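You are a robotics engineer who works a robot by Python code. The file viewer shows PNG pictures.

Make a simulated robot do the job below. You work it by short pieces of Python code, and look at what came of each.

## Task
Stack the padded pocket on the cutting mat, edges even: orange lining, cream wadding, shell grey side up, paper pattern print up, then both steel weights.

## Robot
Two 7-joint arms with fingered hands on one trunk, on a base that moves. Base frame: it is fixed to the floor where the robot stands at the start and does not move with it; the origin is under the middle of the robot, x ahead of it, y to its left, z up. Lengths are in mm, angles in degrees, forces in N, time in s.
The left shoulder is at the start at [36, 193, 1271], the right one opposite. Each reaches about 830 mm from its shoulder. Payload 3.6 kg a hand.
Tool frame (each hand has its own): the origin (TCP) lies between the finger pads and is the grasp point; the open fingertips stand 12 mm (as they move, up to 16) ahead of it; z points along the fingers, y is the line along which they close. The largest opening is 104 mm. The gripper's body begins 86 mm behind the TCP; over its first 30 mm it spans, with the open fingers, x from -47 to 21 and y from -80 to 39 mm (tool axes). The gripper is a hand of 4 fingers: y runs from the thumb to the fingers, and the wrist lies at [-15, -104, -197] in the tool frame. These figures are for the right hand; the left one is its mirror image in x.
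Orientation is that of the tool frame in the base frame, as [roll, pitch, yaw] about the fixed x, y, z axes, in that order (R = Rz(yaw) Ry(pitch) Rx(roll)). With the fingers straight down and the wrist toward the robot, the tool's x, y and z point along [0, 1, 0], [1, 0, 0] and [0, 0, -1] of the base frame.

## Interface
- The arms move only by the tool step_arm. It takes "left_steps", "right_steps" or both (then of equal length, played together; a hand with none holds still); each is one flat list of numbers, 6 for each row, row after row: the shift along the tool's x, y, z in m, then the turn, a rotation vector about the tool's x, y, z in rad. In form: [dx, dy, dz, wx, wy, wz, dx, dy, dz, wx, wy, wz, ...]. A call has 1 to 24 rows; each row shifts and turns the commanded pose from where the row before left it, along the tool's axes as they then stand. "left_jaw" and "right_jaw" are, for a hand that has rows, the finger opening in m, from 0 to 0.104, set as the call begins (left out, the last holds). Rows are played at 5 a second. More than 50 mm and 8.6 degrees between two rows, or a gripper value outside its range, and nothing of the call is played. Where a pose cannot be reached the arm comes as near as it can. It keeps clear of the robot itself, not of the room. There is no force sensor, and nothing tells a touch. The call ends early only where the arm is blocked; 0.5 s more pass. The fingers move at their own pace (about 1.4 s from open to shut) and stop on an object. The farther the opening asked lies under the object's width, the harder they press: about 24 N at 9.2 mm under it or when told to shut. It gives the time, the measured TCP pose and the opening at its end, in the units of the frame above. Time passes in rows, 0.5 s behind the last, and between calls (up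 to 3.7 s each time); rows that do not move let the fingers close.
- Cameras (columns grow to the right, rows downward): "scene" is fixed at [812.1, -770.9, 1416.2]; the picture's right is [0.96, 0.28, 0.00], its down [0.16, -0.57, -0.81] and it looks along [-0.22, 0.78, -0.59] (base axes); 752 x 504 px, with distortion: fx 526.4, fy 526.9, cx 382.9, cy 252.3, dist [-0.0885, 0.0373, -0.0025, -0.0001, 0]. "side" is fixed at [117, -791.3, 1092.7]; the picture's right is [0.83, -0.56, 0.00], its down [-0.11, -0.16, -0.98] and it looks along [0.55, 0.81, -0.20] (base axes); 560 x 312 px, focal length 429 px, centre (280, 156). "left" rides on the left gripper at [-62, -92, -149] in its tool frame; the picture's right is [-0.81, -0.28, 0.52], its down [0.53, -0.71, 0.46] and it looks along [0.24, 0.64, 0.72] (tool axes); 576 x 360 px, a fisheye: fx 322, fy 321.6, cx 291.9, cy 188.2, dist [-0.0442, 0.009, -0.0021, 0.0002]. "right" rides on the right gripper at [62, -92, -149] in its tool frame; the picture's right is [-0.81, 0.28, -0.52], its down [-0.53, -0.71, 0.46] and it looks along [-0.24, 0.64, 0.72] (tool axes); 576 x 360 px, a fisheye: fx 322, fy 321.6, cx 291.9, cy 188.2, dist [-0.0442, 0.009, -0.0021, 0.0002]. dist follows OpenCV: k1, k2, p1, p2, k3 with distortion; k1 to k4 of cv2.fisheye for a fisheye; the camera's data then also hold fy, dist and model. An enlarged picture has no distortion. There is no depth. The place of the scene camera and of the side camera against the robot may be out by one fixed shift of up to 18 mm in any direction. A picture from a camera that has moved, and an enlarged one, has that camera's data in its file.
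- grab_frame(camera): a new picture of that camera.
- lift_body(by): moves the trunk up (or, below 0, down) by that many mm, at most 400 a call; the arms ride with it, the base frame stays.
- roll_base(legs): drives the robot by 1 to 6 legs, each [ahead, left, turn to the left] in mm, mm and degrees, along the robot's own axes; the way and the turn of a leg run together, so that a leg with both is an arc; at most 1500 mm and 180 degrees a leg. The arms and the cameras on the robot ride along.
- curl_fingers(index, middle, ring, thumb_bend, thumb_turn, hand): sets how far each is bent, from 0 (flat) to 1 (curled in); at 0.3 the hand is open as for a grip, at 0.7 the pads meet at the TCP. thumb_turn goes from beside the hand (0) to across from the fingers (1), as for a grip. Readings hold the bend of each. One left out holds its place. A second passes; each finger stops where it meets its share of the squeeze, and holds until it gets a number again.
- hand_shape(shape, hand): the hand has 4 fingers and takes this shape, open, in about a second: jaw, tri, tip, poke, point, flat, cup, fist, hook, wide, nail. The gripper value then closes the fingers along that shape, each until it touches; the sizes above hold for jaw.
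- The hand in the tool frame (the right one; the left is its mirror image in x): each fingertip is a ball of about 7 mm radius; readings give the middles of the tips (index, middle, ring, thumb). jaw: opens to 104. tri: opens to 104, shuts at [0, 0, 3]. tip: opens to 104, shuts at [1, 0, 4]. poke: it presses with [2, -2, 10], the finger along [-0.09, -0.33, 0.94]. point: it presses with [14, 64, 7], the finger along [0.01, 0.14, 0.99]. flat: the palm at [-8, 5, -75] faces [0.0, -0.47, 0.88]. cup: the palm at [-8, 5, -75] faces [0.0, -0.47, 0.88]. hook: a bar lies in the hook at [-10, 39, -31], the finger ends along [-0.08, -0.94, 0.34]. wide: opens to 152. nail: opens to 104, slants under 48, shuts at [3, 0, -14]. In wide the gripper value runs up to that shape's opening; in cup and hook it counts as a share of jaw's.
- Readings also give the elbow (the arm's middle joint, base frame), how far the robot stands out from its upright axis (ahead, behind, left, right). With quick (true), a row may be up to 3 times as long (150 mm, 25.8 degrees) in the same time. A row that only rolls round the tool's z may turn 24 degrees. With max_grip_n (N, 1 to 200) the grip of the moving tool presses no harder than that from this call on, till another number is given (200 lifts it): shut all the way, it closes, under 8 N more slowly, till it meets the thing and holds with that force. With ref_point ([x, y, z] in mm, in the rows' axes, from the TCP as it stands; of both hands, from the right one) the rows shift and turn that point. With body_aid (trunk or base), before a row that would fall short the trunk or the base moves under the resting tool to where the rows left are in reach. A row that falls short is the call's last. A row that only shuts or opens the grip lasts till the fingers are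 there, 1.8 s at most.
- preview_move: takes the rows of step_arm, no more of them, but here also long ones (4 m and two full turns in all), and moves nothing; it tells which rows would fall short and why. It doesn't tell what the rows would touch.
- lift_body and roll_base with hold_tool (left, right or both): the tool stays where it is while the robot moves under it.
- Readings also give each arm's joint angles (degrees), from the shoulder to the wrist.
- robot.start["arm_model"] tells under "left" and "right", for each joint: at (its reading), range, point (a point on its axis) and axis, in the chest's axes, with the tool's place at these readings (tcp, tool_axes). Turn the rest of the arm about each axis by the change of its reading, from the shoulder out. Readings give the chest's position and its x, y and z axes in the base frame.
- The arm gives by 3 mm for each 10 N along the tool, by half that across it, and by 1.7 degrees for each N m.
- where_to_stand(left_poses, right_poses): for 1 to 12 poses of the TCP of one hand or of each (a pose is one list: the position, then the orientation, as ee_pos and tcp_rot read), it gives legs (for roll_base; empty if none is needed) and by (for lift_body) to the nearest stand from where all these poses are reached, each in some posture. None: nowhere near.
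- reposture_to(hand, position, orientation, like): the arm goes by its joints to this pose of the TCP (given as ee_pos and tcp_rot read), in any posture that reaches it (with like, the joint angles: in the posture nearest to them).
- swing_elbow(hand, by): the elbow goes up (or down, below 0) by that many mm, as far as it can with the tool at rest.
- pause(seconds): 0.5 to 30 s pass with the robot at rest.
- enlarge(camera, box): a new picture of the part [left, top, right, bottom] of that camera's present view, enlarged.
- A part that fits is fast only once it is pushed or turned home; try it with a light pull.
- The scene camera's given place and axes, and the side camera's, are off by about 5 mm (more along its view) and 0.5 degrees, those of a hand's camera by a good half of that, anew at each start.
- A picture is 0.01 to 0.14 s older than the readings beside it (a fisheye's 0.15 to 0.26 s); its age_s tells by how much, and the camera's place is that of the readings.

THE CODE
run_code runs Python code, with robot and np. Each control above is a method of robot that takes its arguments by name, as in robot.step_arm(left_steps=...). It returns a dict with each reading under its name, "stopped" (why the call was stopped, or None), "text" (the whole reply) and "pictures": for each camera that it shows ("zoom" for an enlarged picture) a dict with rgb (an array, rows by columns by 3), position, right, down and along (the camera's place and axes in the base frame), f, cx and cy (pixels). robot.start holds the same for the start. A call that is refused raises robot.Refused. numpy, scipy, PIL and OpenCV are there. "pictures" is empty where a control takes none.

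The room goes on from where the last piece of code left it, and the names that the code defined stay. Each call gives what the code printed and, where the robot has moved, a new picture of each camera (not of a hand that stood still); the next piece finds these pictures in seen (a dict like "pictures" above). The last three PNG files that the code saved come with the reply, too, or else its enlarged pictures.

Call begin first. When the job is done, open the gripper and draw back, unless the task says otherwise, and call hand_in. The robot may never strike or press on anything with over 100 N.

Request:
begin()

```text
The code runs in /workdir/runs/start0.
t: 0.0
left_ee_pos: [477.7, 330.8, 1056.3]
left_tcp_rot: [-180.0, -0.1, 90.0]
left_opening: 103.7
left_shape: jaw
left_bend: [0.3, 0.3, 0.3, 0.3, 0.97]
left_fingertips: [[-6.1, 57.7, 3.2], [11.4, 58.9, 4.0], [28.2, 59.9, -0.7], [1.0, -59.2, 1.7]]
left_joint angles: [47.3, 12.0, 21.7, 115.3, 14.6, -113.2, -15.0]
left_elbow: [213.9, 265.9, 1025.7]
right_ee_pos: [422.3, -458.2, 1062.3]
right_tcp_rot: [-180.0, 0.0, 90.0]
right_opening: 103.7
right_shape: jaw
right_bend: [0.3, 0.3, 0.3, 0.3, 0.97]
right_fingertips: [[6.6, 58.0, 3.2], [-10.7, 58.9, 3.6], [-27.7, 59.1, 0.2], [0.5, -58.2, 1.8]]
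right_joint angles: [24.2, 50.3, 27.0, 108.6, 55.2, -93.1, -1.6]
right_elbow: [88.1, -441.2, 1088.9]
trunk travel left (down, up): [-494.0, 42.0]
robot x, y, heading: [2.0, -0.7, 0.0]
stands out: [554.0, 260.0, 401.0, 531.0]
chest position: [17.5, -0.3, 1275.9]
chest axes: [[0.9591, 0.0, -0.2831], [0.0, 1.0, 0.0], [0.2831, 0.0, 0.9591]]
at 0 s; pictures: scene, right, left, side
```

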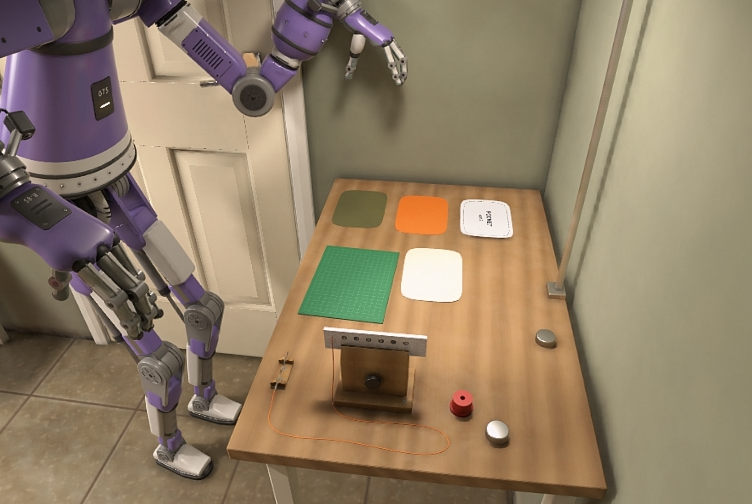

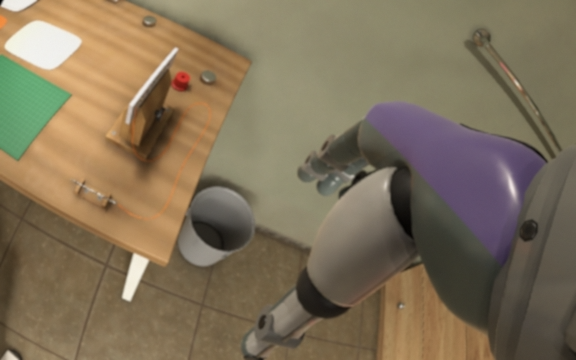

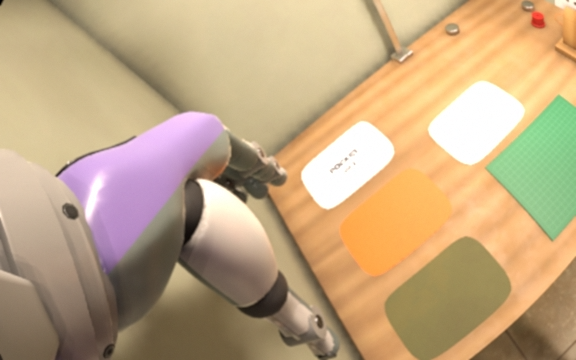

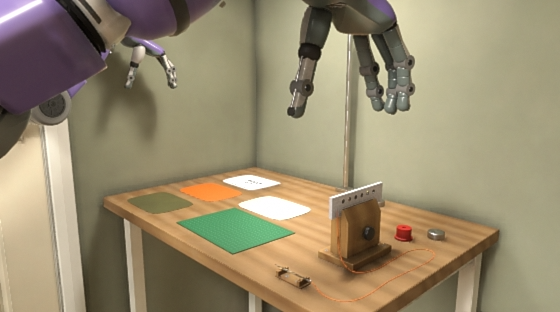

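```python
import json
s=robot.start
for k,v in s.items():
    if k not in('pictures','text'): print(k,v)
for k,v in s['pictures'].items():
    print(k,{a:b for a,b in v.items() if a!='rgb'})
r=robot.enlarge(camera='scene',box=[290,170,540,340])
print({a:b for a,b in r['pictures']['zoom'].items() if a!='rgb'})
r2=robot.enlarge(camera='scene',box=[420,280,620,470])
r3=robot.enlarge(camera='side',box=[100,160,330,270])
```

```text
stopped None
t 0.0
left_ee_pos [477.7, 330.8, 1056.3]
left_tcp_rot [-180.0, -0.1, 90.0]
left_opening 103.7
left_shape jaw
left_bend [0.3, 0.3, 0.3, 0.3, 0.97]
left_fingertips [[-6.1, 57.7, 3.2], [11.4, 58.9, 4.0], [28.2, 59.9, -0.7], [1.0, -59.2, 1.7]]
left_joint angles [47.3, 12.0, 21.7, 115.3, 14.6, -113.2, -15.0]
left_elbow [213.9, 265.9, 1025.7]
right_ee_pos [422.3, -458.2, 1062.3]
right_tcp_rot [-180.0, 0.0, 90.0]
right_opening 103.7
right_shape jaw
right_bend [0.3, 0.3, 0.3, 0.3, 0.97]
right_fingertips [[6.6, 58.0, 3.2], [-10.7, 58.9, 3.6], [-27.7, 59.1, 0.2], [0.5, -58.2, 1.8]]
right_joint angles [24.2, 50.3, 27.0, 108.6, 55.2, -93.1, -1.6]
right_elbow [88.1, -441.2, 1088.9]
trunk travel left (down, up) [-494.0, 42.0]
robot x, y, heading [2.0, -0.7, 0.0]
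stands out [554.0, 260.0, 401.0, 531.0]
chest position [17.5, -0.3, 1275.9]
chest axes [[0.9591, 0.0, -0.2831], [0.0, 1.0, 0.0], [0.2831, 0.0, 0.9591]]
arm_model {'left': {'at': [47.28, 12.02, 21.68, 115.27, 14.63, -113.23, -14.99], 'range': [[-66.0, 170.0], [-23.0, 147.0], [-147.0, 147.0], [2.0, 144.0], [-164.0, 164.0], [-115.0, 115.0], [-172.0, 172.0]], 'point': [[20.0, 124.6, 0.0], [20.0, 192.6, 0.0], [87.3, 212.1, -62.1], [260.9, 268.1, -185.6], [306.6, 300.0, -106.6], [348.1, 346.6, 79.1], [392.3, 346.6, 46.3]], 'axis': [[0.0, -1.0, 0.0], [0.6784, 0.0, 0.7347], [-0.7186, -0.2083, 0.6635], [0.3928, -0.9089, 0.1401], [-0.2121, -0.2378, -0.9479], [0.1542, -0.9659, 0.2078], [-0.8032, 0.0, 0.5958]], 'slides': [False, False, False, False, False, False, False], 'tcp': [504.1, 331.6, -80.6], 'tool_axes': [[-0.0001, 1.0, -0.0001], [0.9592, 0.0001, 0.2829], [0.2829, -0.0001, -0.9592]]}, 'right': {'at': [24.21, 50.26, 27.0, 108.65, 55.18, -93.15, -1.64], 'range': [[-66.0, 170.0], [-23.0, 147.0], [-147.0, 147.0], [2.0, 144.0], [-164.0, 164.0], [-115.0, 115.0], [-172.0, 172.0]], 'point': [[20.0, -124.6, 0.0], [20.0, -192.6, 0.0], [44.5, -264.6, -54.6], [121.3, -441.0, -162.0], [185.5, -467.6, -94.8], [293.4, -473.3, 68.6], [337.5, -473.3, 35.8]], 'axis': [[0.0, -1.0, 0.0], [-0.912, 0.0, -0.4101], [0.2622, -0.769, -0.583], [-0.695, -0.5696, 0.4387], [0.5505, -0.0291, 0.8343], [-0.0171, -0.9996, -0.0236], [0.8031, 0.0003, -0.5958]], 'slides': [False, False, False, False, False, False, False], 'tcp': [449.3, -458.3, -91.1], 'tool_axes': [[0.0, 1.0, 0.0005], [0.9592, -0.0002, 0.2829], [0.2829, 0.0005, -0.9592]]}}
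scene {'position': array([ 812.1, -770.9, 1416.2]), 'right': array([0.961 , 0.2766, 0.    ]), 'down': array([ 0.1627, -0.5651, -0.8088]), 'along': array([-0.2237,  0.7772, -0.5881]), 'f': 526.4, 'cx': 382.9, 'cy': 252.3, 'fy': 526.9, 'dist': array([-0.0885,  0.0373, -0.0025, -0.0001,  0.    ]), 'model': 'radial', 'age_s': 0.064}
right {'position': array([ 330.1, -396.4, 1211. ]), 'right': array([ 0.275 , -0.8105,  0.5173]), 'down': array([-0.7143, -0.5323, -0.4543]), 'along': array([ 0.6435, -0.2446, -0.7253]), 'f': 322.0, 'cx': 291.9, 'cy': 188.2, 'fy': 321.6, 'dist': array([-0.0442,  0.009 , -0.0021,  0.0002]), 'model': 'fisheye', 'age_s': 0.183}
left {'position': array([ 385.7,  269.5, 1206.2]), 'right': array([-0.274 , -0.8108, -0.5173]), 'down': array([-0.7129,  0.5322, -0.4565]), 'along': array([ 0.6454,  0.2436, -0.7239]), 'f': 322.0, 'cx': 291.9, 'cy': 188.2, 'fy': 321.6, 'dist': array([-0.0442,  0.009 , -0.0021,  0.0002]), 'model': 'fisheye', 'age_s': 0.215}
side {'position': array([ 117. , -791.3, 1092.7]), 'right': array([ 0.8295, -0.5585,  0.    ]), 'down': array([-0.1097, -0.163 , -0.9805]), 'along': array([ 0.5476,  0.8134, -0.1965]), 'f': 428.6, 'cx': 280.0, 'cy': 156.0, 'age_s': 0.066}
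{'position': array([ 812.1, -770.9, 1416.2]), 'right': array([0.961 , 0.2766, 0.    ]), 'down': array([ 0.1627, -0.5651, -0.8088]), 'along': array([-0.2237,  0.7772, -0.5881]), 'f': 1545.2, 'cx': 280.0, 'cy': 242.9, 'age_s': 0.064}
at 0 s; pictures: 002_zoom.png, 003_zoom.png, 004_zoom.png
```

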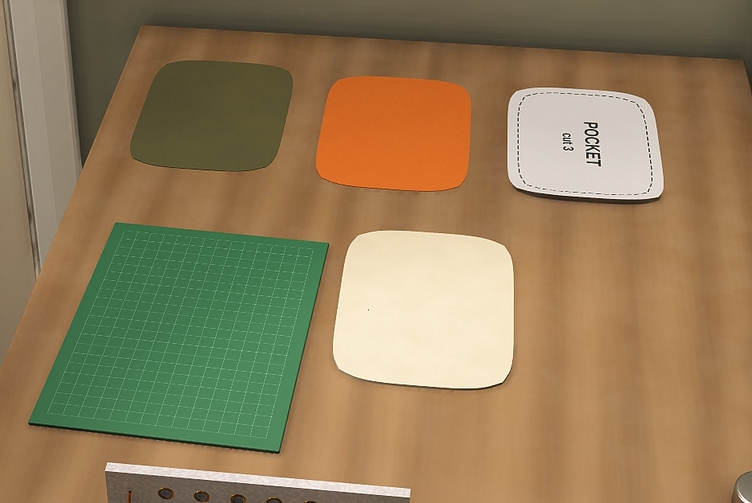

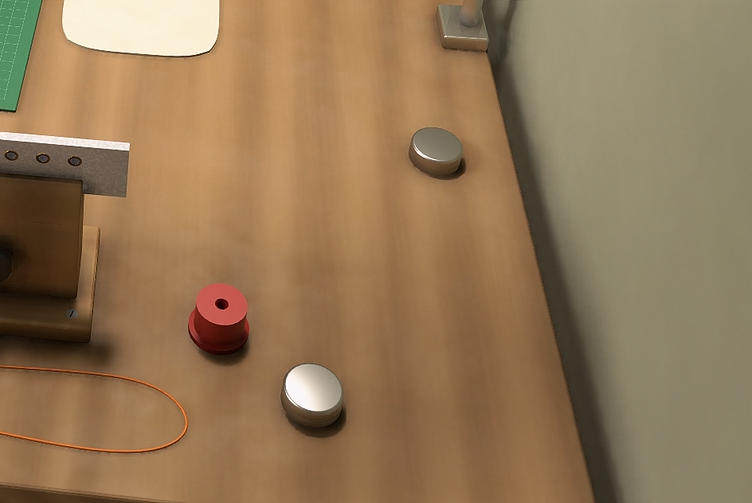

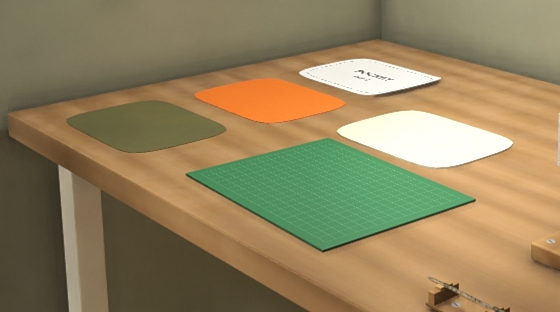

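```python
import cv2, os
from PIL import Image
Z={}
Z['pat']=robot.enlarge(camera='scene',box=[440,185,540,252])['pictures']['zoom']
Z['wad']=robot.enlarge(camera='scene',box=[380,238,490,312])['pictures']['zoom']
Z['sh']=robot.enlarge(camera='scene',box=[325,170,455,257])['pictures']['zoom']
```

```text
at 0 s; pictures: 005_zoom.png, 006_zoom.png, 007_zoom.png
```

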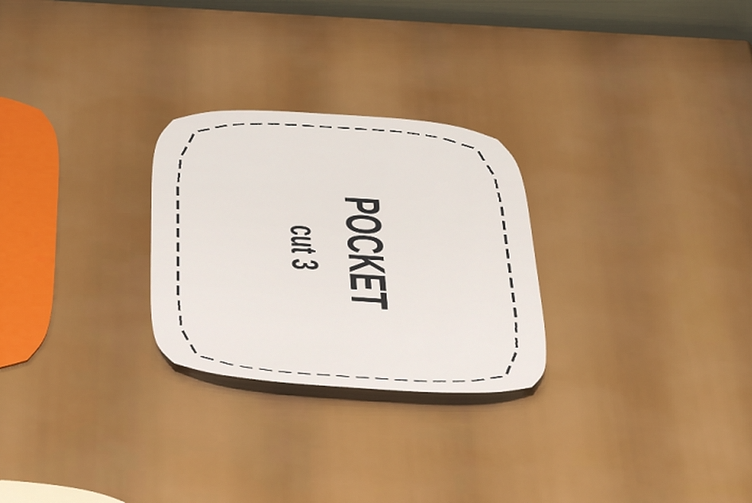

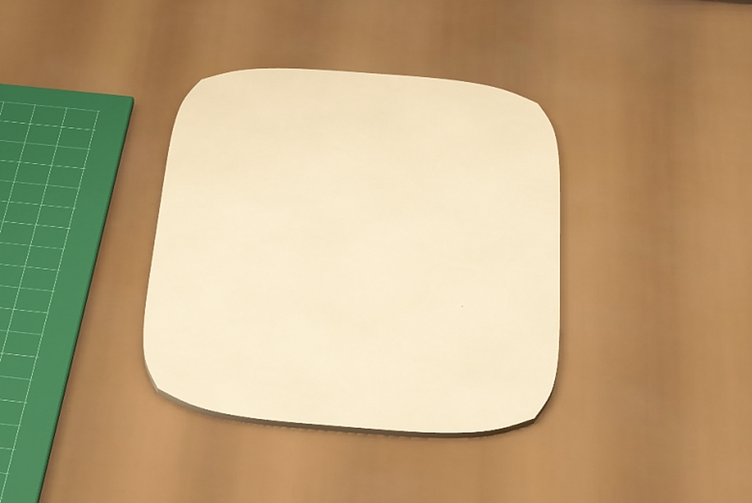

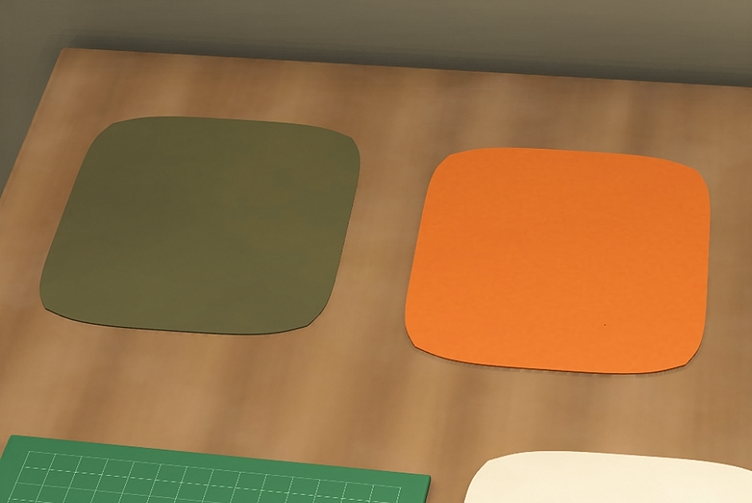

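```python
Z['s1']=robot.enlarge(camera='side',box=[210,160,320,225])['pictures']['zoom']
Z['s2']=robot.enlarge(camera='side',box=[115,170,245,235])['pictures']['zoom']
Z['s3']=robot.enlarge(camera='side',box=[170,195,310,265])['pictures']['zoom']
```

```text
at 0 s; pictures: 008_zoom.png, 009_zoom.png, 010_zoom.png
```

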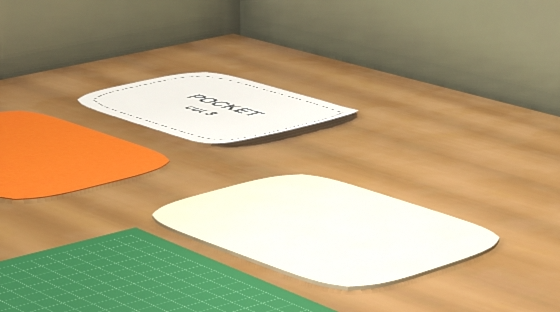

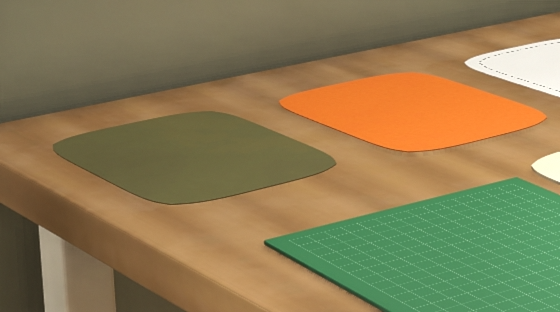

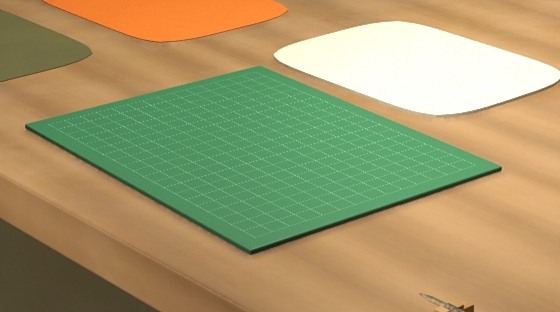

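```python
from scipy.spatial.transform import Rotation as Rot
def K_(c): return np.array([[c['f'],0,c['cx']],[0,c.get('fy',c['f']),c['cy']],[0,0,1.]])
def Rc(c): return np.array([c['right'],c['down'],c['along']],float)
def ray(c,u,v):
    p=np.array([[[u,v]]],float)
    m=c.get('model')
    if m=='fisheye': n=cv2.fisheye.undistortPoints(p,K_(c),np.array(c['dist'],float))[0,0]
    elif m=='radial': n=cv2.undistortPoints(p,K_(c),np.array(c['dist'],float))[0,0]
    else: n=np.array([(u-c['cx'])/c['f'],(v-c['cy'])/c.get('fy',c['f'])])
    d=Rc(c).T@np.array([n[0],n[1],1]); return d/np.linalg.norm(d)
def proj(c,P):
    P=np.asarray(P,float); sh=P.shape[:-1]
    Q=(P.reshape(-1,3)-np.array(c['position']))@Rc(c).T
    m=c.get('model'); f=c['f']; fy=c.get('fy',f)
    if m=='fisheye':
        r=np.hypot(Q[:,0],Q[:,1])+1e-9; th=np.arctan2(r,Q[:,2]); k=c['dist']
        td=th*(1+k[0]*th**2+k[1]*th**4+k[2]*th**6+k[3]*th**8)
        x=Q[:,0]/r*td; y=Q[:,1]/r*td
    else:
        x=Q[:,0]/Q[:,2]; y=Q[:,1]/Q[:,2]
        if m=='radial':
            k1,k2,p1,p2,k3=c['dist']; r2=x*x+y*y; g=1+k1*r2+k2*r2**2+k3*r2**3
            x,y=x*g+2*p1*x*y+p2*(r2+2*x*x), y*g+p1*(r2+2*y*y)+2*p2*x*y
    return np.stack([f*x+c['cx'],fy*y+c['cy']],-1).reshape(sh+(2,))
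def onz(c,u,v,z):
    d=ray(c,u,v); o=np.array(c['position'],float); return o+d*(z-o[2])/d[2]
def tri(obs):
    A=np.zeros((3,3));b=np.zeros(3)
    for c,u,v in obs:
        d=ray(c,u,v);M=np.eye(3)-np.outer(d,d);A+=M;b+=M@np.array(c['position'],float)
    P=np.linalg.solve(A,b)
    res=[np.linalg.norm(np.cross(P-np.array(c['position']),ray(c,u,v))) for c,u,v in obs]
    return P,np.round(res,1)
def top(c,z,x0,x1,y0,y1,s=2):
    # picture: up=+x, left=+y
    xs=x1-np.arange(int((x1-x0)*s))/s; ys=y1-np.arange(int((y1-y0)*s))/s
    X,Y=np.meshgrid(xs,ys,indexing='ij')
    uv=proj(c,np.stack([X,Y,np.full_like(X,z)],-1)).astype(np.float32)
    return cv2.remap(np.ascontiguousarray(c['rgb']),uv[...,0],uv[...,1],cv2.INTER_CUBIC)
def grid(im,x0,x1,y0,y1,s=2,st=50):
    im=im.copy()
    for x in range(int(np.ceil(x0/st))*st,int(x1)+1,st):
        r=int((x1-x)*s); cv2.line(im,(0,r),(12,r),(0,0,255),1); cv2.putText(im,str(x),(14,r+4),0,0.4,(0,0,255),1)
        for y in range(int(np.ceil(y0/st))*st,int(y1)+1,st):
            cv2.drawMarker(im,(int((y1-y)*s),r),(0,0,255),cv2.MARKER_CROSS,5,1)
    for y in range(int(np.ceil(y0/st))*st,int(y1)+1,st):
        q=int((y1-y)*s); cv2.putText(im,str(y),(q-12,12),0,0.4,(0,0,255),1)
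    return im
def save(im,n): Image.fromarray(np.ascontiguousarray(im)).save(n)
np.set_printoptions(precision=1,suppress=True)
S0=robot.start['pictures']
zs=r['pictures']['zoom']; z3=Z['s3']
mc=[((115,223),(26,125)),((328,243),(260,66)),((280,451),(501,167)),((29,423),(251,250))]
for a,b in mc: print(tri([(zs,*a),(z3,*b)]))
print(tri([(zs,115,223),(S0['left'],553,239)]),tri([(zs,328,243),(S0['left'],486,168)]))
print(tri([(zs,280,451),(S0['right'],71,96)]),tri([(zs,29,423),(S0['right'],18,158)]))
print(tri([(z3,501,167),(S0['right'],71,96)]),tri([(z3,251,250),(S0['right'],18,158)]))
print(tri([(S0['left'],559,96),(S0['right'],71,96)]))
```

```text
(array([435.2,  94.5, 756.6]), array([2.2, 2.2]))
(array([593.3, 113.5, 756.8]), array([2.3, 2.3]))
(array([ 619.8, -104.2,  756.1]), array([2.1, 2.1]))
(array([ 461.7, -124. ,  756.5]), array([2., 2.]))
(array([441. ,  92.6, 756.6]), array([4.1, 4.1])) (array([597.5, 112.5, 756.9]), array([3.4, 3.4]))
(array([ 622.6, -106.1,  760.6]), array([4., 4.])) (array([ 467.5, -125.2,  764.4]), array([6.9, 6.9]))
(array([626.8, -96.6, 754.5]), array([2.6, 2.6])) (array([ 473. , -106.5,  749. ]), array([3.2, 3.2]))
(array([ 624.4, -100.9,  758.8]), array([1.8, 1.8]))
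at 0 s; pictures: none, as the robot has not moved
```

```python
ZT=754
B=(380,1020,-400,450)
save(grid(top(S0['scene'],ZT,*B,s=1.2),*B,s=1.2),'a.png')
B=(380,950,-160,420)
save(grid(top(zs,ZT,*B,s=1.6),*B,s=1.6),'b.png')
save(grid(top(S0['left'],ZT,*B,s=1.6),*B,s=1.6),'c.png')
```

```text
at 0 s; pictures: a.png, b.png, c.png
```

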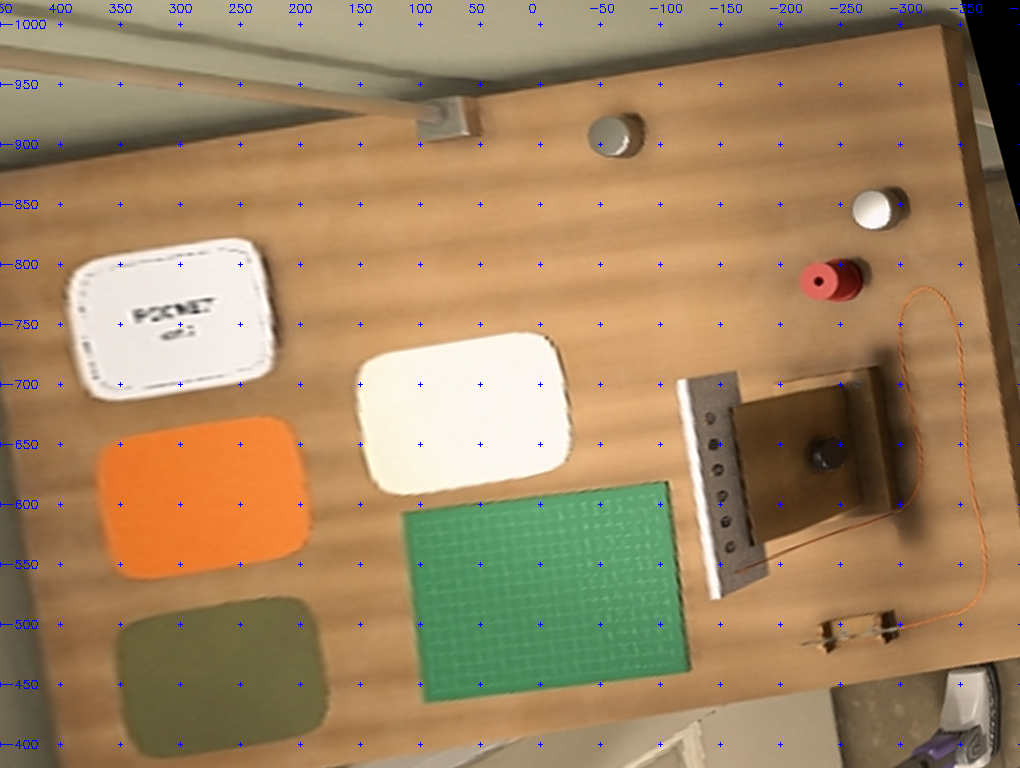

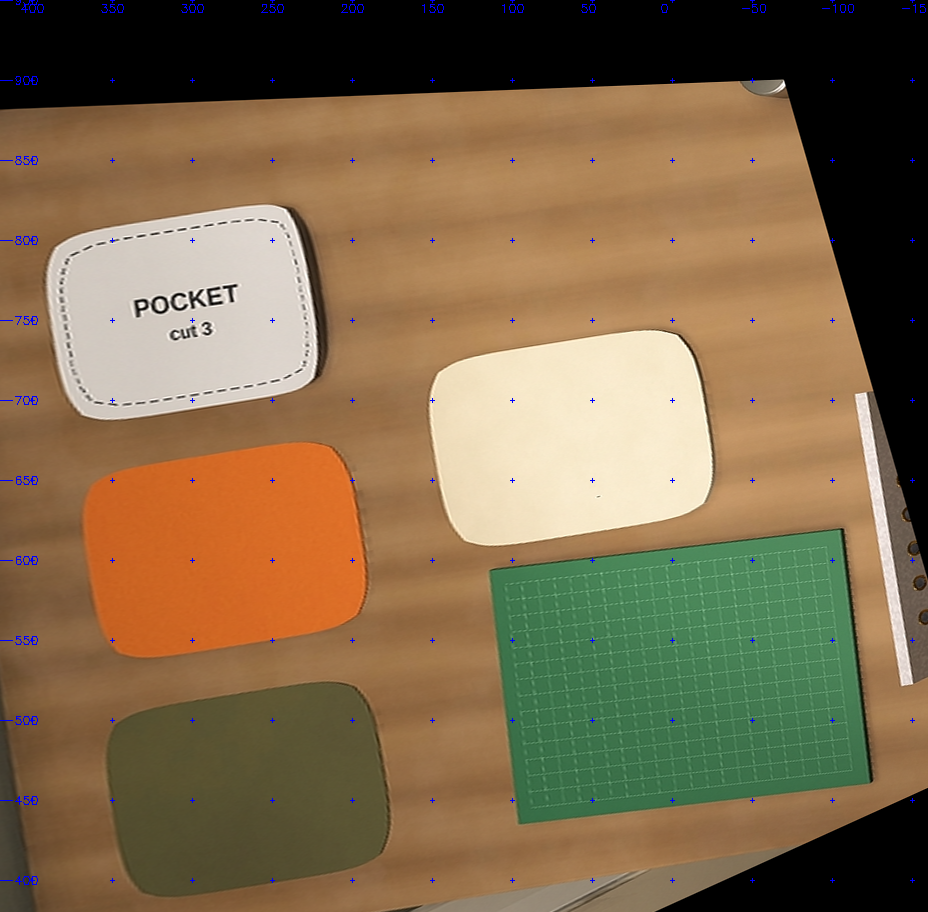

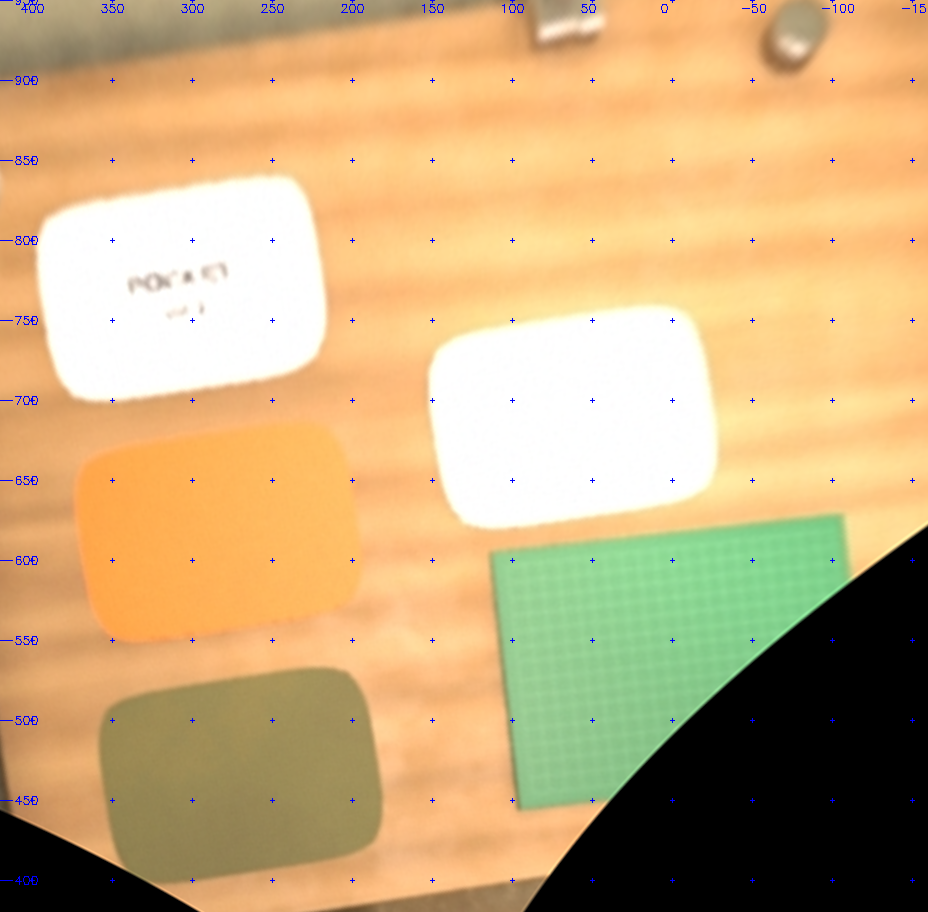

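```python
import time
c=S0['scene']
for uv in [(222,354),(262,358),(40,334),(100,341)]: print('floor/wall',onz(c,*uv,0))
for uv in [(337,178),(541,190),(607,490),(228,449)]: print('table',onz(c,*uv,754))
print('corner',tri([(S0['scene'],563,100),(S0['side'],255,100)]))
c=S0['right']
for uv in [(300,247),(260,232)]: print('far wall floor',onz(c,*uv,0))
for uv in [(251,62),(168,259)]: print('table r',onz(c,*uv,757))
print('other table',onz(c,383,300,757))
def P(x,y,z,yaw): return [x,y,z,-180,0,yaw]
for nm,L,R_ in [('L',[P(610,280,765,98),P(525,0,765,98),P(760,300,765,98),P(680,60,765,98),P(455,265,765,98)],None),
              ('R',None,[P(610,280,765,188),P(525,0,765,188),P(760,250,765,188),P(680,60,765,188),P(455,265,765,188)]),
              ('Rw',None,[P(910,-70,765,98),P(845,-285,765,98),P(525,0,765,98)])]:
    try:
        kw={}
        if L: kw['left_poses']=L
        if R_: kw['right_poses']=R_
        print(nm,robot.where_to_stand(**kw)['text'])
    except Exception as e: print(nm,e)
```

```text
floor/wall [-116.1  331.5    0. ]
floor/wall [ 33.5 356.3   0. ]
floor/wall [-853.8  212.1    0. ]
floor/wall [-598.6  252.2    0. ]
table [350.1 392.8 754. ]
table [876.8 478.7 754. ]
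table [1000.8 -335.8  754. ]
table [ 479.6 -417.7  754. ]
corner (array([887.6, 506.8, 987.5]), array([3.2, 3.2]))
far wall floor [1118.2 -949.8    0. ]
far wall floor [1076.7 -737.8    0. ]
table r [1010.1 -329.6  757. ]
table r [ 485.5 -411.1  757. ]
other table [ 612.4 -823.2  757. ]
L legs: [[150.0, 0.0, 0.0]]
by: -100.0
R legs: [[225.0, 75.0, 0.0], [0.0, 0.0, 30.0]]
by: -100.0
Rw legs: [[225.0, -75.0, 0.0], [0.0, 0.0, 15.0]]
by: -200.0
at 0 s; pictures: scene, side
```

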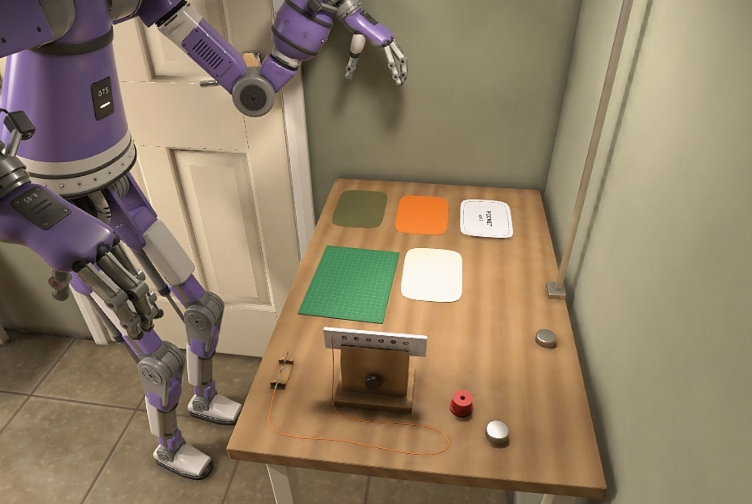

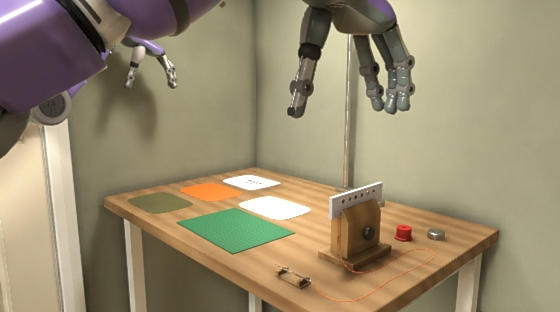

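```python
TH=np.radians(9.2); O=np.array([350.,393,0])
U=np.array([np.cos(TH),np.sin(TH),0]); V=np.array([-np.sin(TH),np.cos(TH),0]); W=np.array([0,0,1.])
RT=np.stack([U,V,W],1)
def B_(u,v,z): return O+u*U+v*V+z*W
def T_(p): return (np.asarray(p,float)-O)@RT
def eul(e): return Rot.from_euler('xyz',e,degrees=True).as_matrix()
def toe(R): return Rot.from_matrix(R).as_euler('xyz',degrees=True)
def Rz(a): return Rot.from_euler('z',a,degrees=True).as_matrix()
def Rx(a): return Rot.from_euler('x',a,degrees=True).as_matrix()
def Ry(a): return Rot.from_euler('y',a,degrees=True).as_matrix()
RD=eul([180,0,90])
def ori(yaw=0,tilt=0,roll=0):
    # table-frame yaw; tilt>0: fingers point toward tool +y (away from wrist)
    return RT@Rz(yaw)@RD@Rx(-tilt)@Ry(roll)
last=dict(robot.start); CMD={}
def sync(h):
    CMD[h]=(np.array(last[h+'_ee_pos'],float),eul(last[h+'_tcp_rot']))
def upd(r):
    for k,v in r.items():
        if k!='pictures': last[k]=v
    if r.get('stopped'): print('STOPPED:',r['stopped'])
    return r
sync('left');sync('right')
def rows_for(start,wps,step=30,astep=7):
    p,R=start; rows=[]
    for wp in wps:
        p1,R1=np.array(wp[0],float),wp[1]
        if R1 is None: R1=R
        rv=Rot.from_matrix(R.T@R1).as_rotvec()
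        n=max(1,int(np.ceil(np.linalg.norm(p1-p)/step-1e-6)),int(np.ceil(np.degrees(np.linalg.norm(rv))/astep-1e-6)))
        dR=Rot.from_rotvec(rv/n).as_matrix(); dp=(p1-p)/n
        for i in range(n):
            rows.append(list(R.T@dp/1000)+list(rv/n)); R=R@dR
        p=p1;R=R1
    return rows,(p,R)
def flat(rows): return [float(x) for r in rows for x in r]
def show(h):
    p=np.array(last[h+'_ee_pos']);R=eul(last[h+'_tcp_rot'])
    print(h,'t',last['t'],'T',T_(p),'err',RT.T@(p-CMD[h][0]),'rerr',np.degrees(Rot.from_matrix(CMD[h][1].T@R).as_rotvec()),'open',last[h+'_opening'],'elb',T_(last[h+'_elbow']),'q',np.round(last[h+'_joint angles']))
def tips(h):
    p=np.array(last[h+'_ee_pos']);R=eul(last[h+'_tcp_rot'])
    return T_(p+np.array(last[h+'_fingertips'])@R.T)
def go(h,wps,step=30,astep=7,jaw=None,hold=0,quiet=False,**kw):
    rows,end=rows_for(CMD[h],wps,step,astep) if wps else ([],CMD[h])
    rows+= [[0]*6]*hold
    for i in range(0,len(rows),24):
        a={h+'_steps':flat(rows[i:i+24])}
        if jaw is not None and i==0: a[h+'_jaw']=jaw/1000
        r=upd(robot.step_arm(**a,**kw))
        if r['stopped']:
            print(r['text']); sync(h); show(h); raise RuntimeError('stopped')
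    CMD[h]=end
    if not quiet: show(h)
    return r
def prev(h,wps,step=100,astep=20):
    rows,end=rows_for(CMD[h],wps,step,astep)
    print(robot.preview_move(**{h+'_steps':flat(rows)})['text'])
r=go('left',[([440,215,1030],RD)])
print(r['text'])
r=go('right',[([330,-400,1010],RD)])
```

```text
left t 1.5 T [  60.6 -190.6 1030.1] err [ 0.2 -0.5  0.1] rerr [-0.1  0.2  0. ] open 103.7 elb [-199.5  -99.5  994. ] q [  36.   13.    1.  131.   14. -113.    8.]
t: 1.5
left_ee_pos: [440.3, 214.5, 1030.1]
left_tcp_rot: [179.9, -0.2, 90.0]
left_opening: 103.7
left_shape: jaw
left_bend: [0.3, 0.3, 0.3, 0.3, 0.97]
left_fingertips: [[-6.1, 57.7, 3.2], [11.4, 58.9, 4.0], [28.2, 59.9, -0.7], [1.0, -59.2, 1.7]]
left_joint angles: [36.3, 13.0, 1.0, 130.6, 13.6, -112.6, 8.3]
left_elbow: [169.0, 262.9, 994.0]
right_ee_pos: [422.3, -458.4, 1062.3]
right_tcp_rot: [-180.0, 0.0, 90.0]
right_opening: 103.7
right_shape: jaw
right_bend: [0.3, 0.3, 0.3, 0.3, 0.97]
right_fingertips: [[6.6, 58.0, 3.2], [-10.7, 58.9, 3.6], [-27.7, 59.1, 0.2], [0.5, -58.2, 1.8]]
right_joint angles: [24.2, 50.3, 27.0, 108.7, 55.2, -93.2, -1.6]
right_elbow: [88.1, -441.2, 1088.9]
left joints allow a turn about the tool's z of: [220.0, -10.0]
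trunk travel left (down, up): [-494.0, 42.0]
robot x, y, heading: [2.0, -0.7, 0.0]
stands out: [516.0, 260.0, 320.0, 531.0]
chest position: [17.6, -0.5, 1275.9]
chest axes: [[0.959, 0.0, -0.2833], [0.0, 1.0, 0.0001], [0.2833, -0.0001, 0.959]]
right t 3.0 T [-147.6 -779.  1010.4] err [-1.1  0.6  0.4] rerr [-0.1 -0.1  0.1] open 103.7 elb [-472.7 -715.7 1029.7] q [  2.  36.  41. 132.  52. -94.  -0.]
at 3 s; pictures: scene, right, left, side
```

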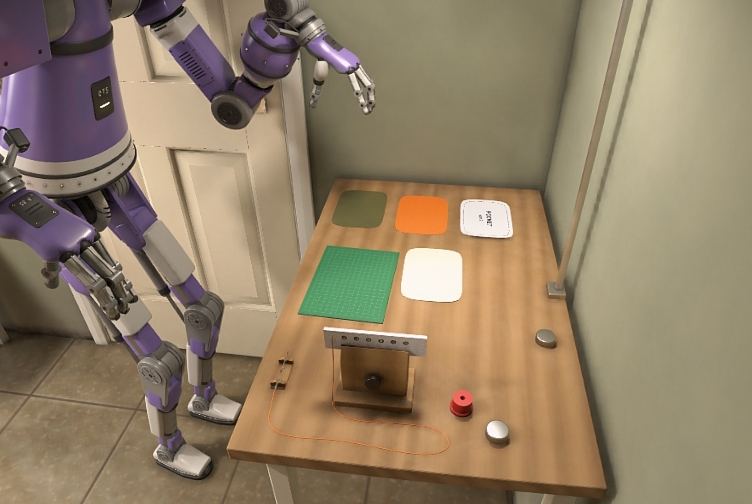

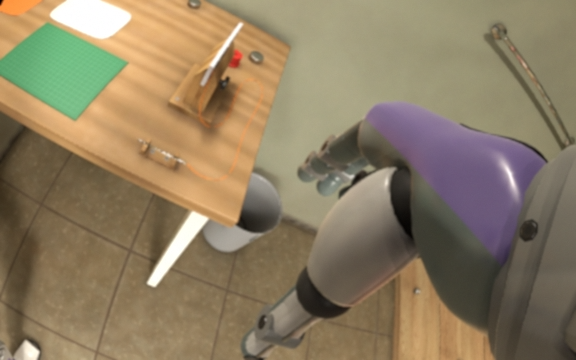

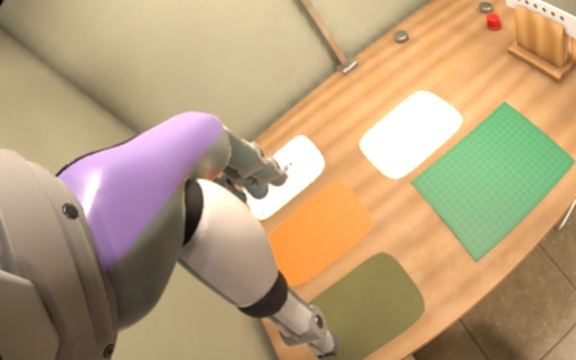

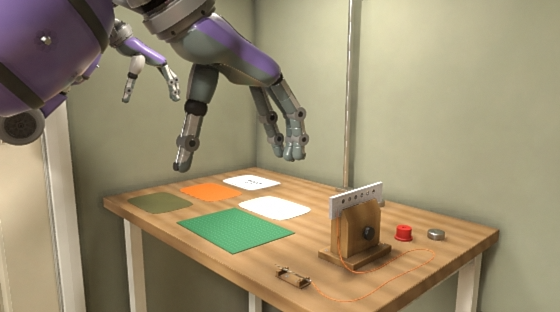

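```python
H1={k:v for k,v in seen.items()}
r=upd(robot.roll_base(legs=[[150,-55,0],[0,0,9.2]]))
sync('left');sync('right');show('left');show('right')
print(last['robot x, y, heading'],T_(list(last['robot x, y, heading'][:2])+[0]),last['stands out'])
```

```text
left t 5.2 T [ 170.3 -193.4 1030.8] err [0. 0. 0.] rerr [0. 0. 0.] open 103.7 elb [-103.8 -143.8  994.4] q [  36.   13.    1.  131.   14. -113.    8.]
right t 5.2 T [  63.  -809.  1008.7] err [0. 0. 0.] rerr [0. 0. 0.] open 103.7 elb [-270.  -798.1 1029.6] q [  2.  36.  41. 132.  52. -94.  -0.]
[149.4, -53.9, 9.4] [-269.5 -409.1    0. ] [516.0, 260.0, 320.0, 477.0]
at 5 s; pictures: scene, right, left, side
```

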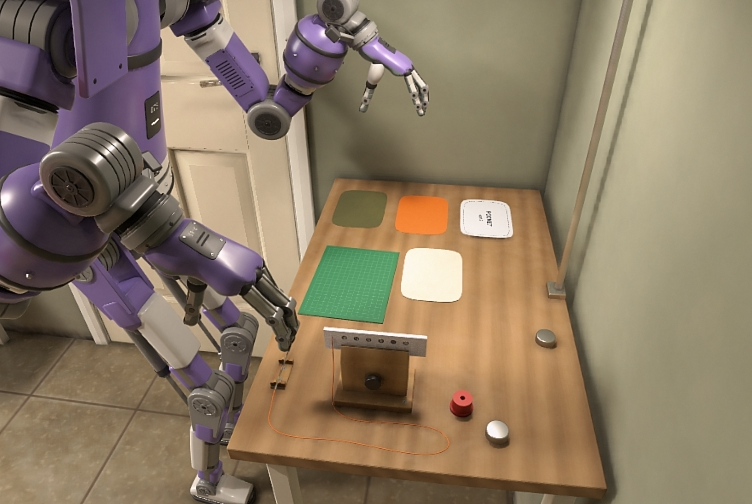

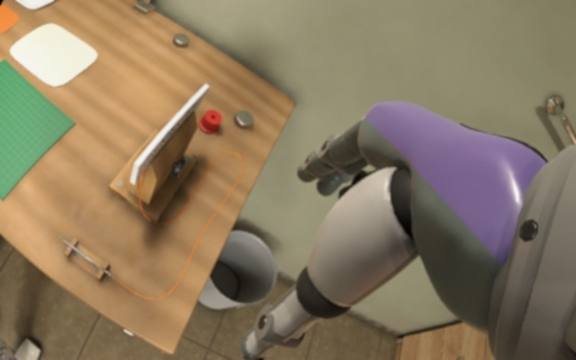

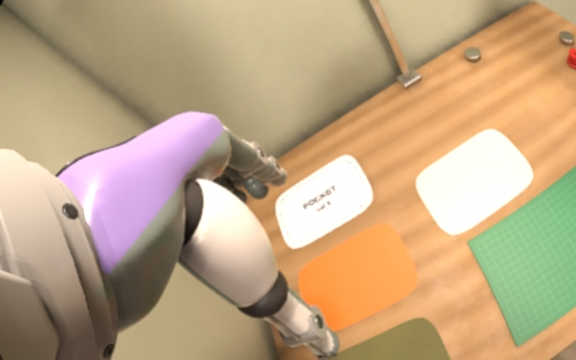

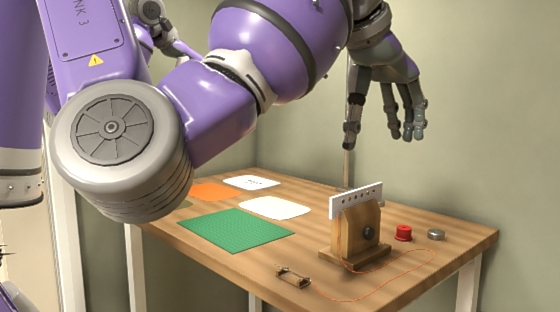

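```python
H2={k:v for k,v in seen.items()}
r=go('right',[(B_(30,-850,1090),ori(-10,10))])
r=upd(robot.swing_elbow(hand='right',by=50)); sync('right'); show('right')
r=go('left',[(B_(230,-200,860),ori())],jaw=50)
print(tips('left'))
```

```text
right t 6.4 T [  28.1 -850.5 1089.4] err [-1.9 -0.5 -0.6] rerr [-0.1  0.1 -0.1] open 103.7 elb [-278.7 -804.  1031.4] q [  2.  35.  61. 138.  58. -99.   3.]
right t 7.4 T [  27.6 -850.4 1089.2] err [0. 0. 0.] rerr [0. 0. 0.] open 103.7 elb [-330.  -828.8 1081.1] q [-15.  42.  64. 138.  63. -85.  11.]
left t 9.2 T [ 228.5 -198.9  859.5] err [-1.5  1.1 -0.5] rerr [ 0.1 -0.  -0.1] open 49.0 elb [-152.4 -149.7  976. ] q [ 27.  13.  -6. 103.   9. -75.   8.]
[[ 260.2 -204.6  855.8]
 [ 260.1 -188.   855.3]
 [ 262.  -171.9  859.5]
 [ 196.8 -199.3  856.4]]
at 9 s; pictures: scene, right, left, side
```

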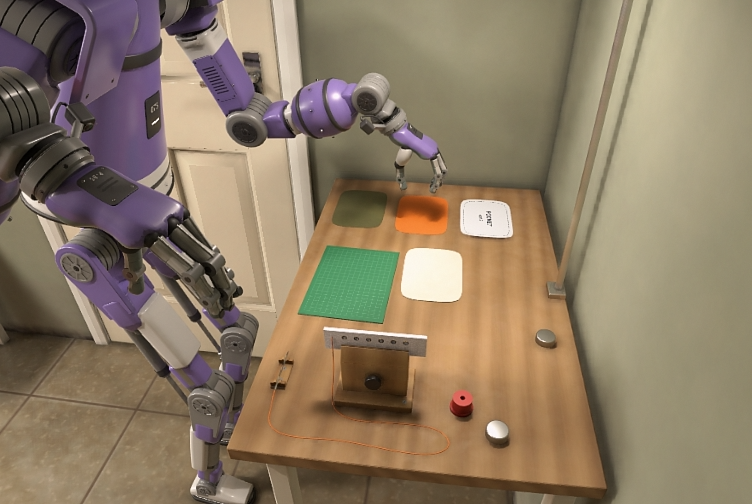

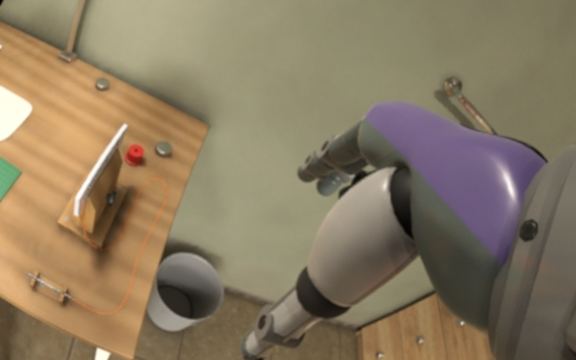

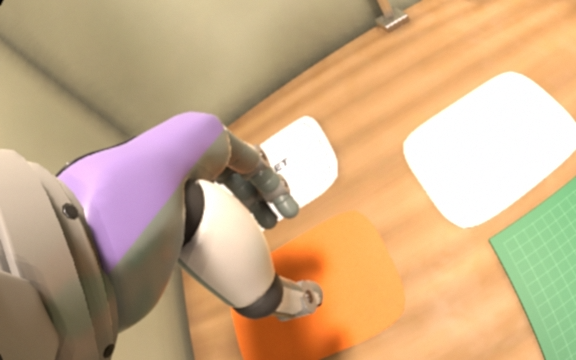

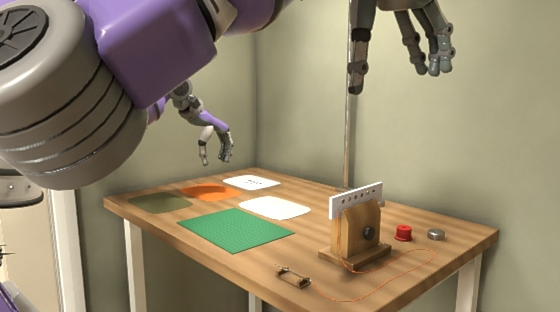

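```python
H3={k:v for k,v in seen.items()}
def zoomat(cam,P,half=40,c=None):
    c0=S0[cam] if cam in('scene','side') else c
    H,Wd=c0['rgb'].shape[:2]
    u,v=proj(c0,P); hw=half*Wd/H
    box=[max(0,u-hw),max(0,v-half),min(Wd,u+hw),min(H,v+half)]
    return robot.enlarge(camera=cam,box=[int(round(b)) for b in box])['pictures']['zoom']
def mark(c,Ps,r=None):
    im=np.ascontiguousarray(c['rgb']).copy()
    for P in Ps:
        u,v=proj(c,P); rr=7*c['f']/np.dot(np.array(P)-c['position'],c['along'])
        cv2.circle(im,(int(u*8),int(v*8)),int(rr*8),(255,0,0),1,cv2.LINE_AA,3)
    return im
def tipsB(h): return O+tips(h)@RT.T
r=go('left',[(B_(120,-275,850),ori()),(B_(120,-275,790),ori())])
tb=tipsB('left')
za=zoomat('scene',tb.mean(0),42); zb=zoomat('side',tb.mean(0),28)
save(mark(za,tb),'a.png'); save(cv2.resize(mark(zb,tb),None,fx=1.5,fy=1.5),'b.png'); 
print([proj(za,p) for p in tb],[proj(zb,p) for p in tb])
lf=robot.grab_frame(camera='left')['pictures']['left']
save(cv2.resize(mark(lf,tb),None,fx=1.5,fy=1.5),'c.png')
```

```text
left t 11.0 T [ 118.9 -273.6  790.3] err [-1.1  1.4  0.3] rerr [ 0.   0.  -0.1] open 50.0 elb [-252.4 -153.9  966. ] q [  8.  14. -19. 113.  -5. -66.  24.]
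[array([415.9, 276.8]), array([421.2, 253. ]), array([431.6, 220.1]), array([243.6, 253.3])] [array([326.5, 157.4]), array([305.2, 150.7]), array([288.3, 133.4]), array([192.6, 181.6])]
at 11 s; pictures: scene, left, side, a.png, b.png, c.png
```

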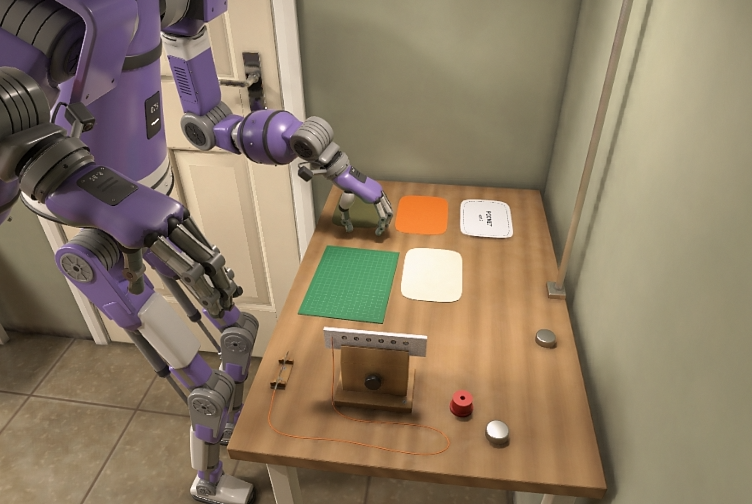

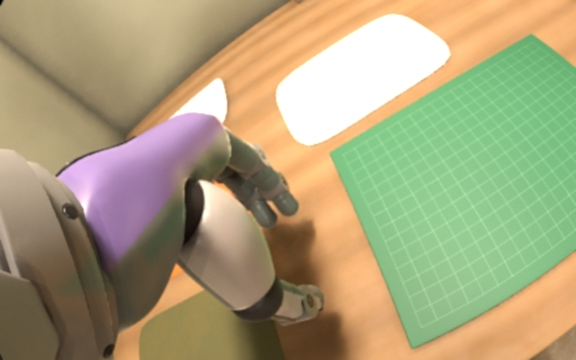

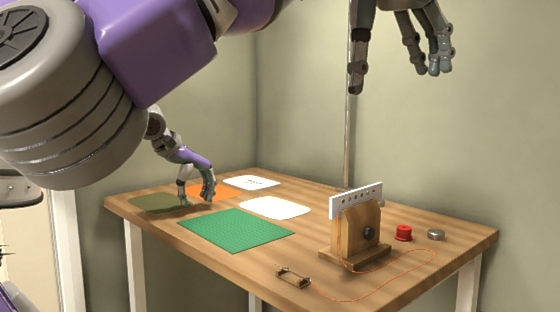

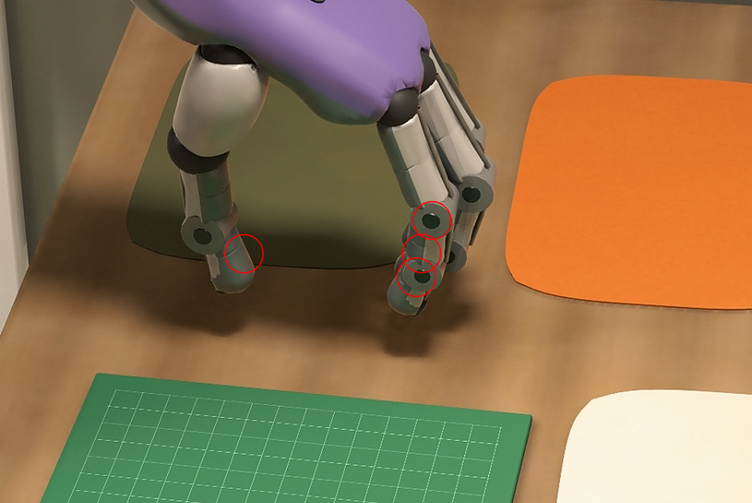

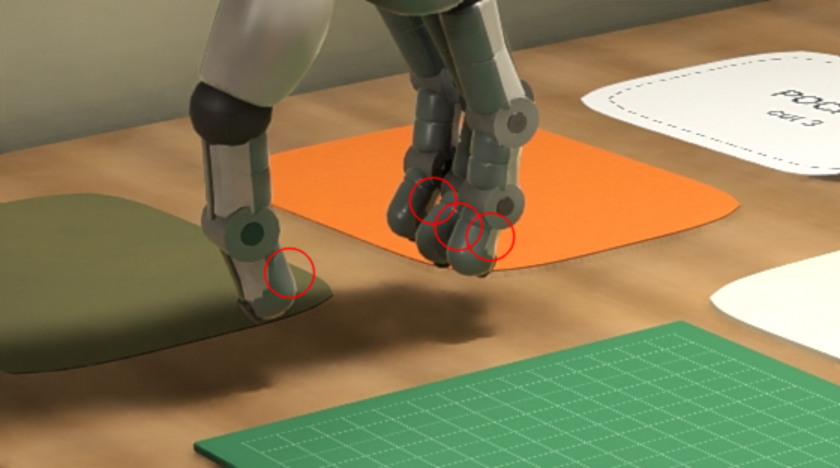

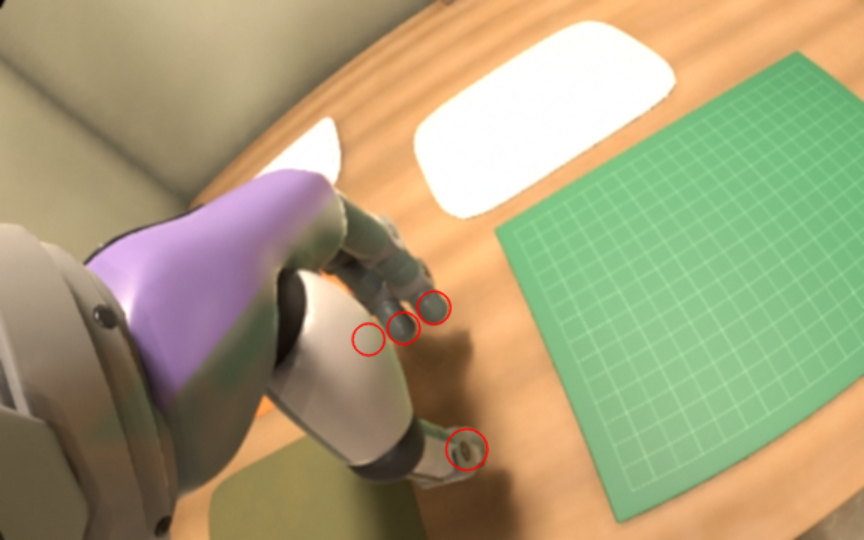

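```python
for z in [780,776,774,773,772,771,770,769,768,767,766,765]:
    r=go('left',[(B_(120,-275,z),None)],quiet=True)
    p=T_(last['left_ee_pos'])
    print(z,p,round(p[2]-z,1),tips('left')[:,2]-7,last['left_opening'],last['left_tcp_rot'])
    if p[2]-z>2: break
tb=tipsB('left')
za=zoomat('scene',tb.mean(0),42); zb=zoomat('side',tb.mean(0),28)
save(mark(za,tb),'a.png'); save(cv2.resize(mark(zb,tb),None,fx=1.5,fy=1.5),'b.png'); 
```

```text
780 [ 119.4 -274.6  779.6] -0.4 [769.  768.5 772.7 770.2] 50.0 [-180.0, 0.0, 99.3]
776 [ 118.1 -273.2  775.5] -0.5 [764.8 764.3 768.5 766.2] 50.0 [-179.9, 0.0, 99.3]
774 [ 119.  -273.   774.2] 0.2 [763.6 763.1 767.3 764.8] 50.0 [-180.0, 0.0, 99.3]
773 [ 118.8 -274.6  773.4] 0.4 [762.8 762.3 766.5 764. ] 50.0 [-180.0, 0.0, 99.3]
772 [ 120.1 -275.1  772.2] 0.2 [761.6 761.1 765.3 762.8] 50.0 [-180.0, 0.0, 99.3]
771 [ 120.3 -275.2  771.9] 0.9 [761.4 760.9 765.1 762.4] 50.0 [179.9, 0.0, 99.3]
770 [ 120.5 -275.2  771.7] 1.7 [761.2 760.7 764.9 762.2] 50.0 [179.8, 0.0, 99.4]
769 [ 120.2 -275.   771.7] 2.7 [761.2 760.8 764.9 762.2] 49.4 [179.8, 0.0, 99.4]
at 15 s; pictures: scene, left, side, a.png, b.png
```

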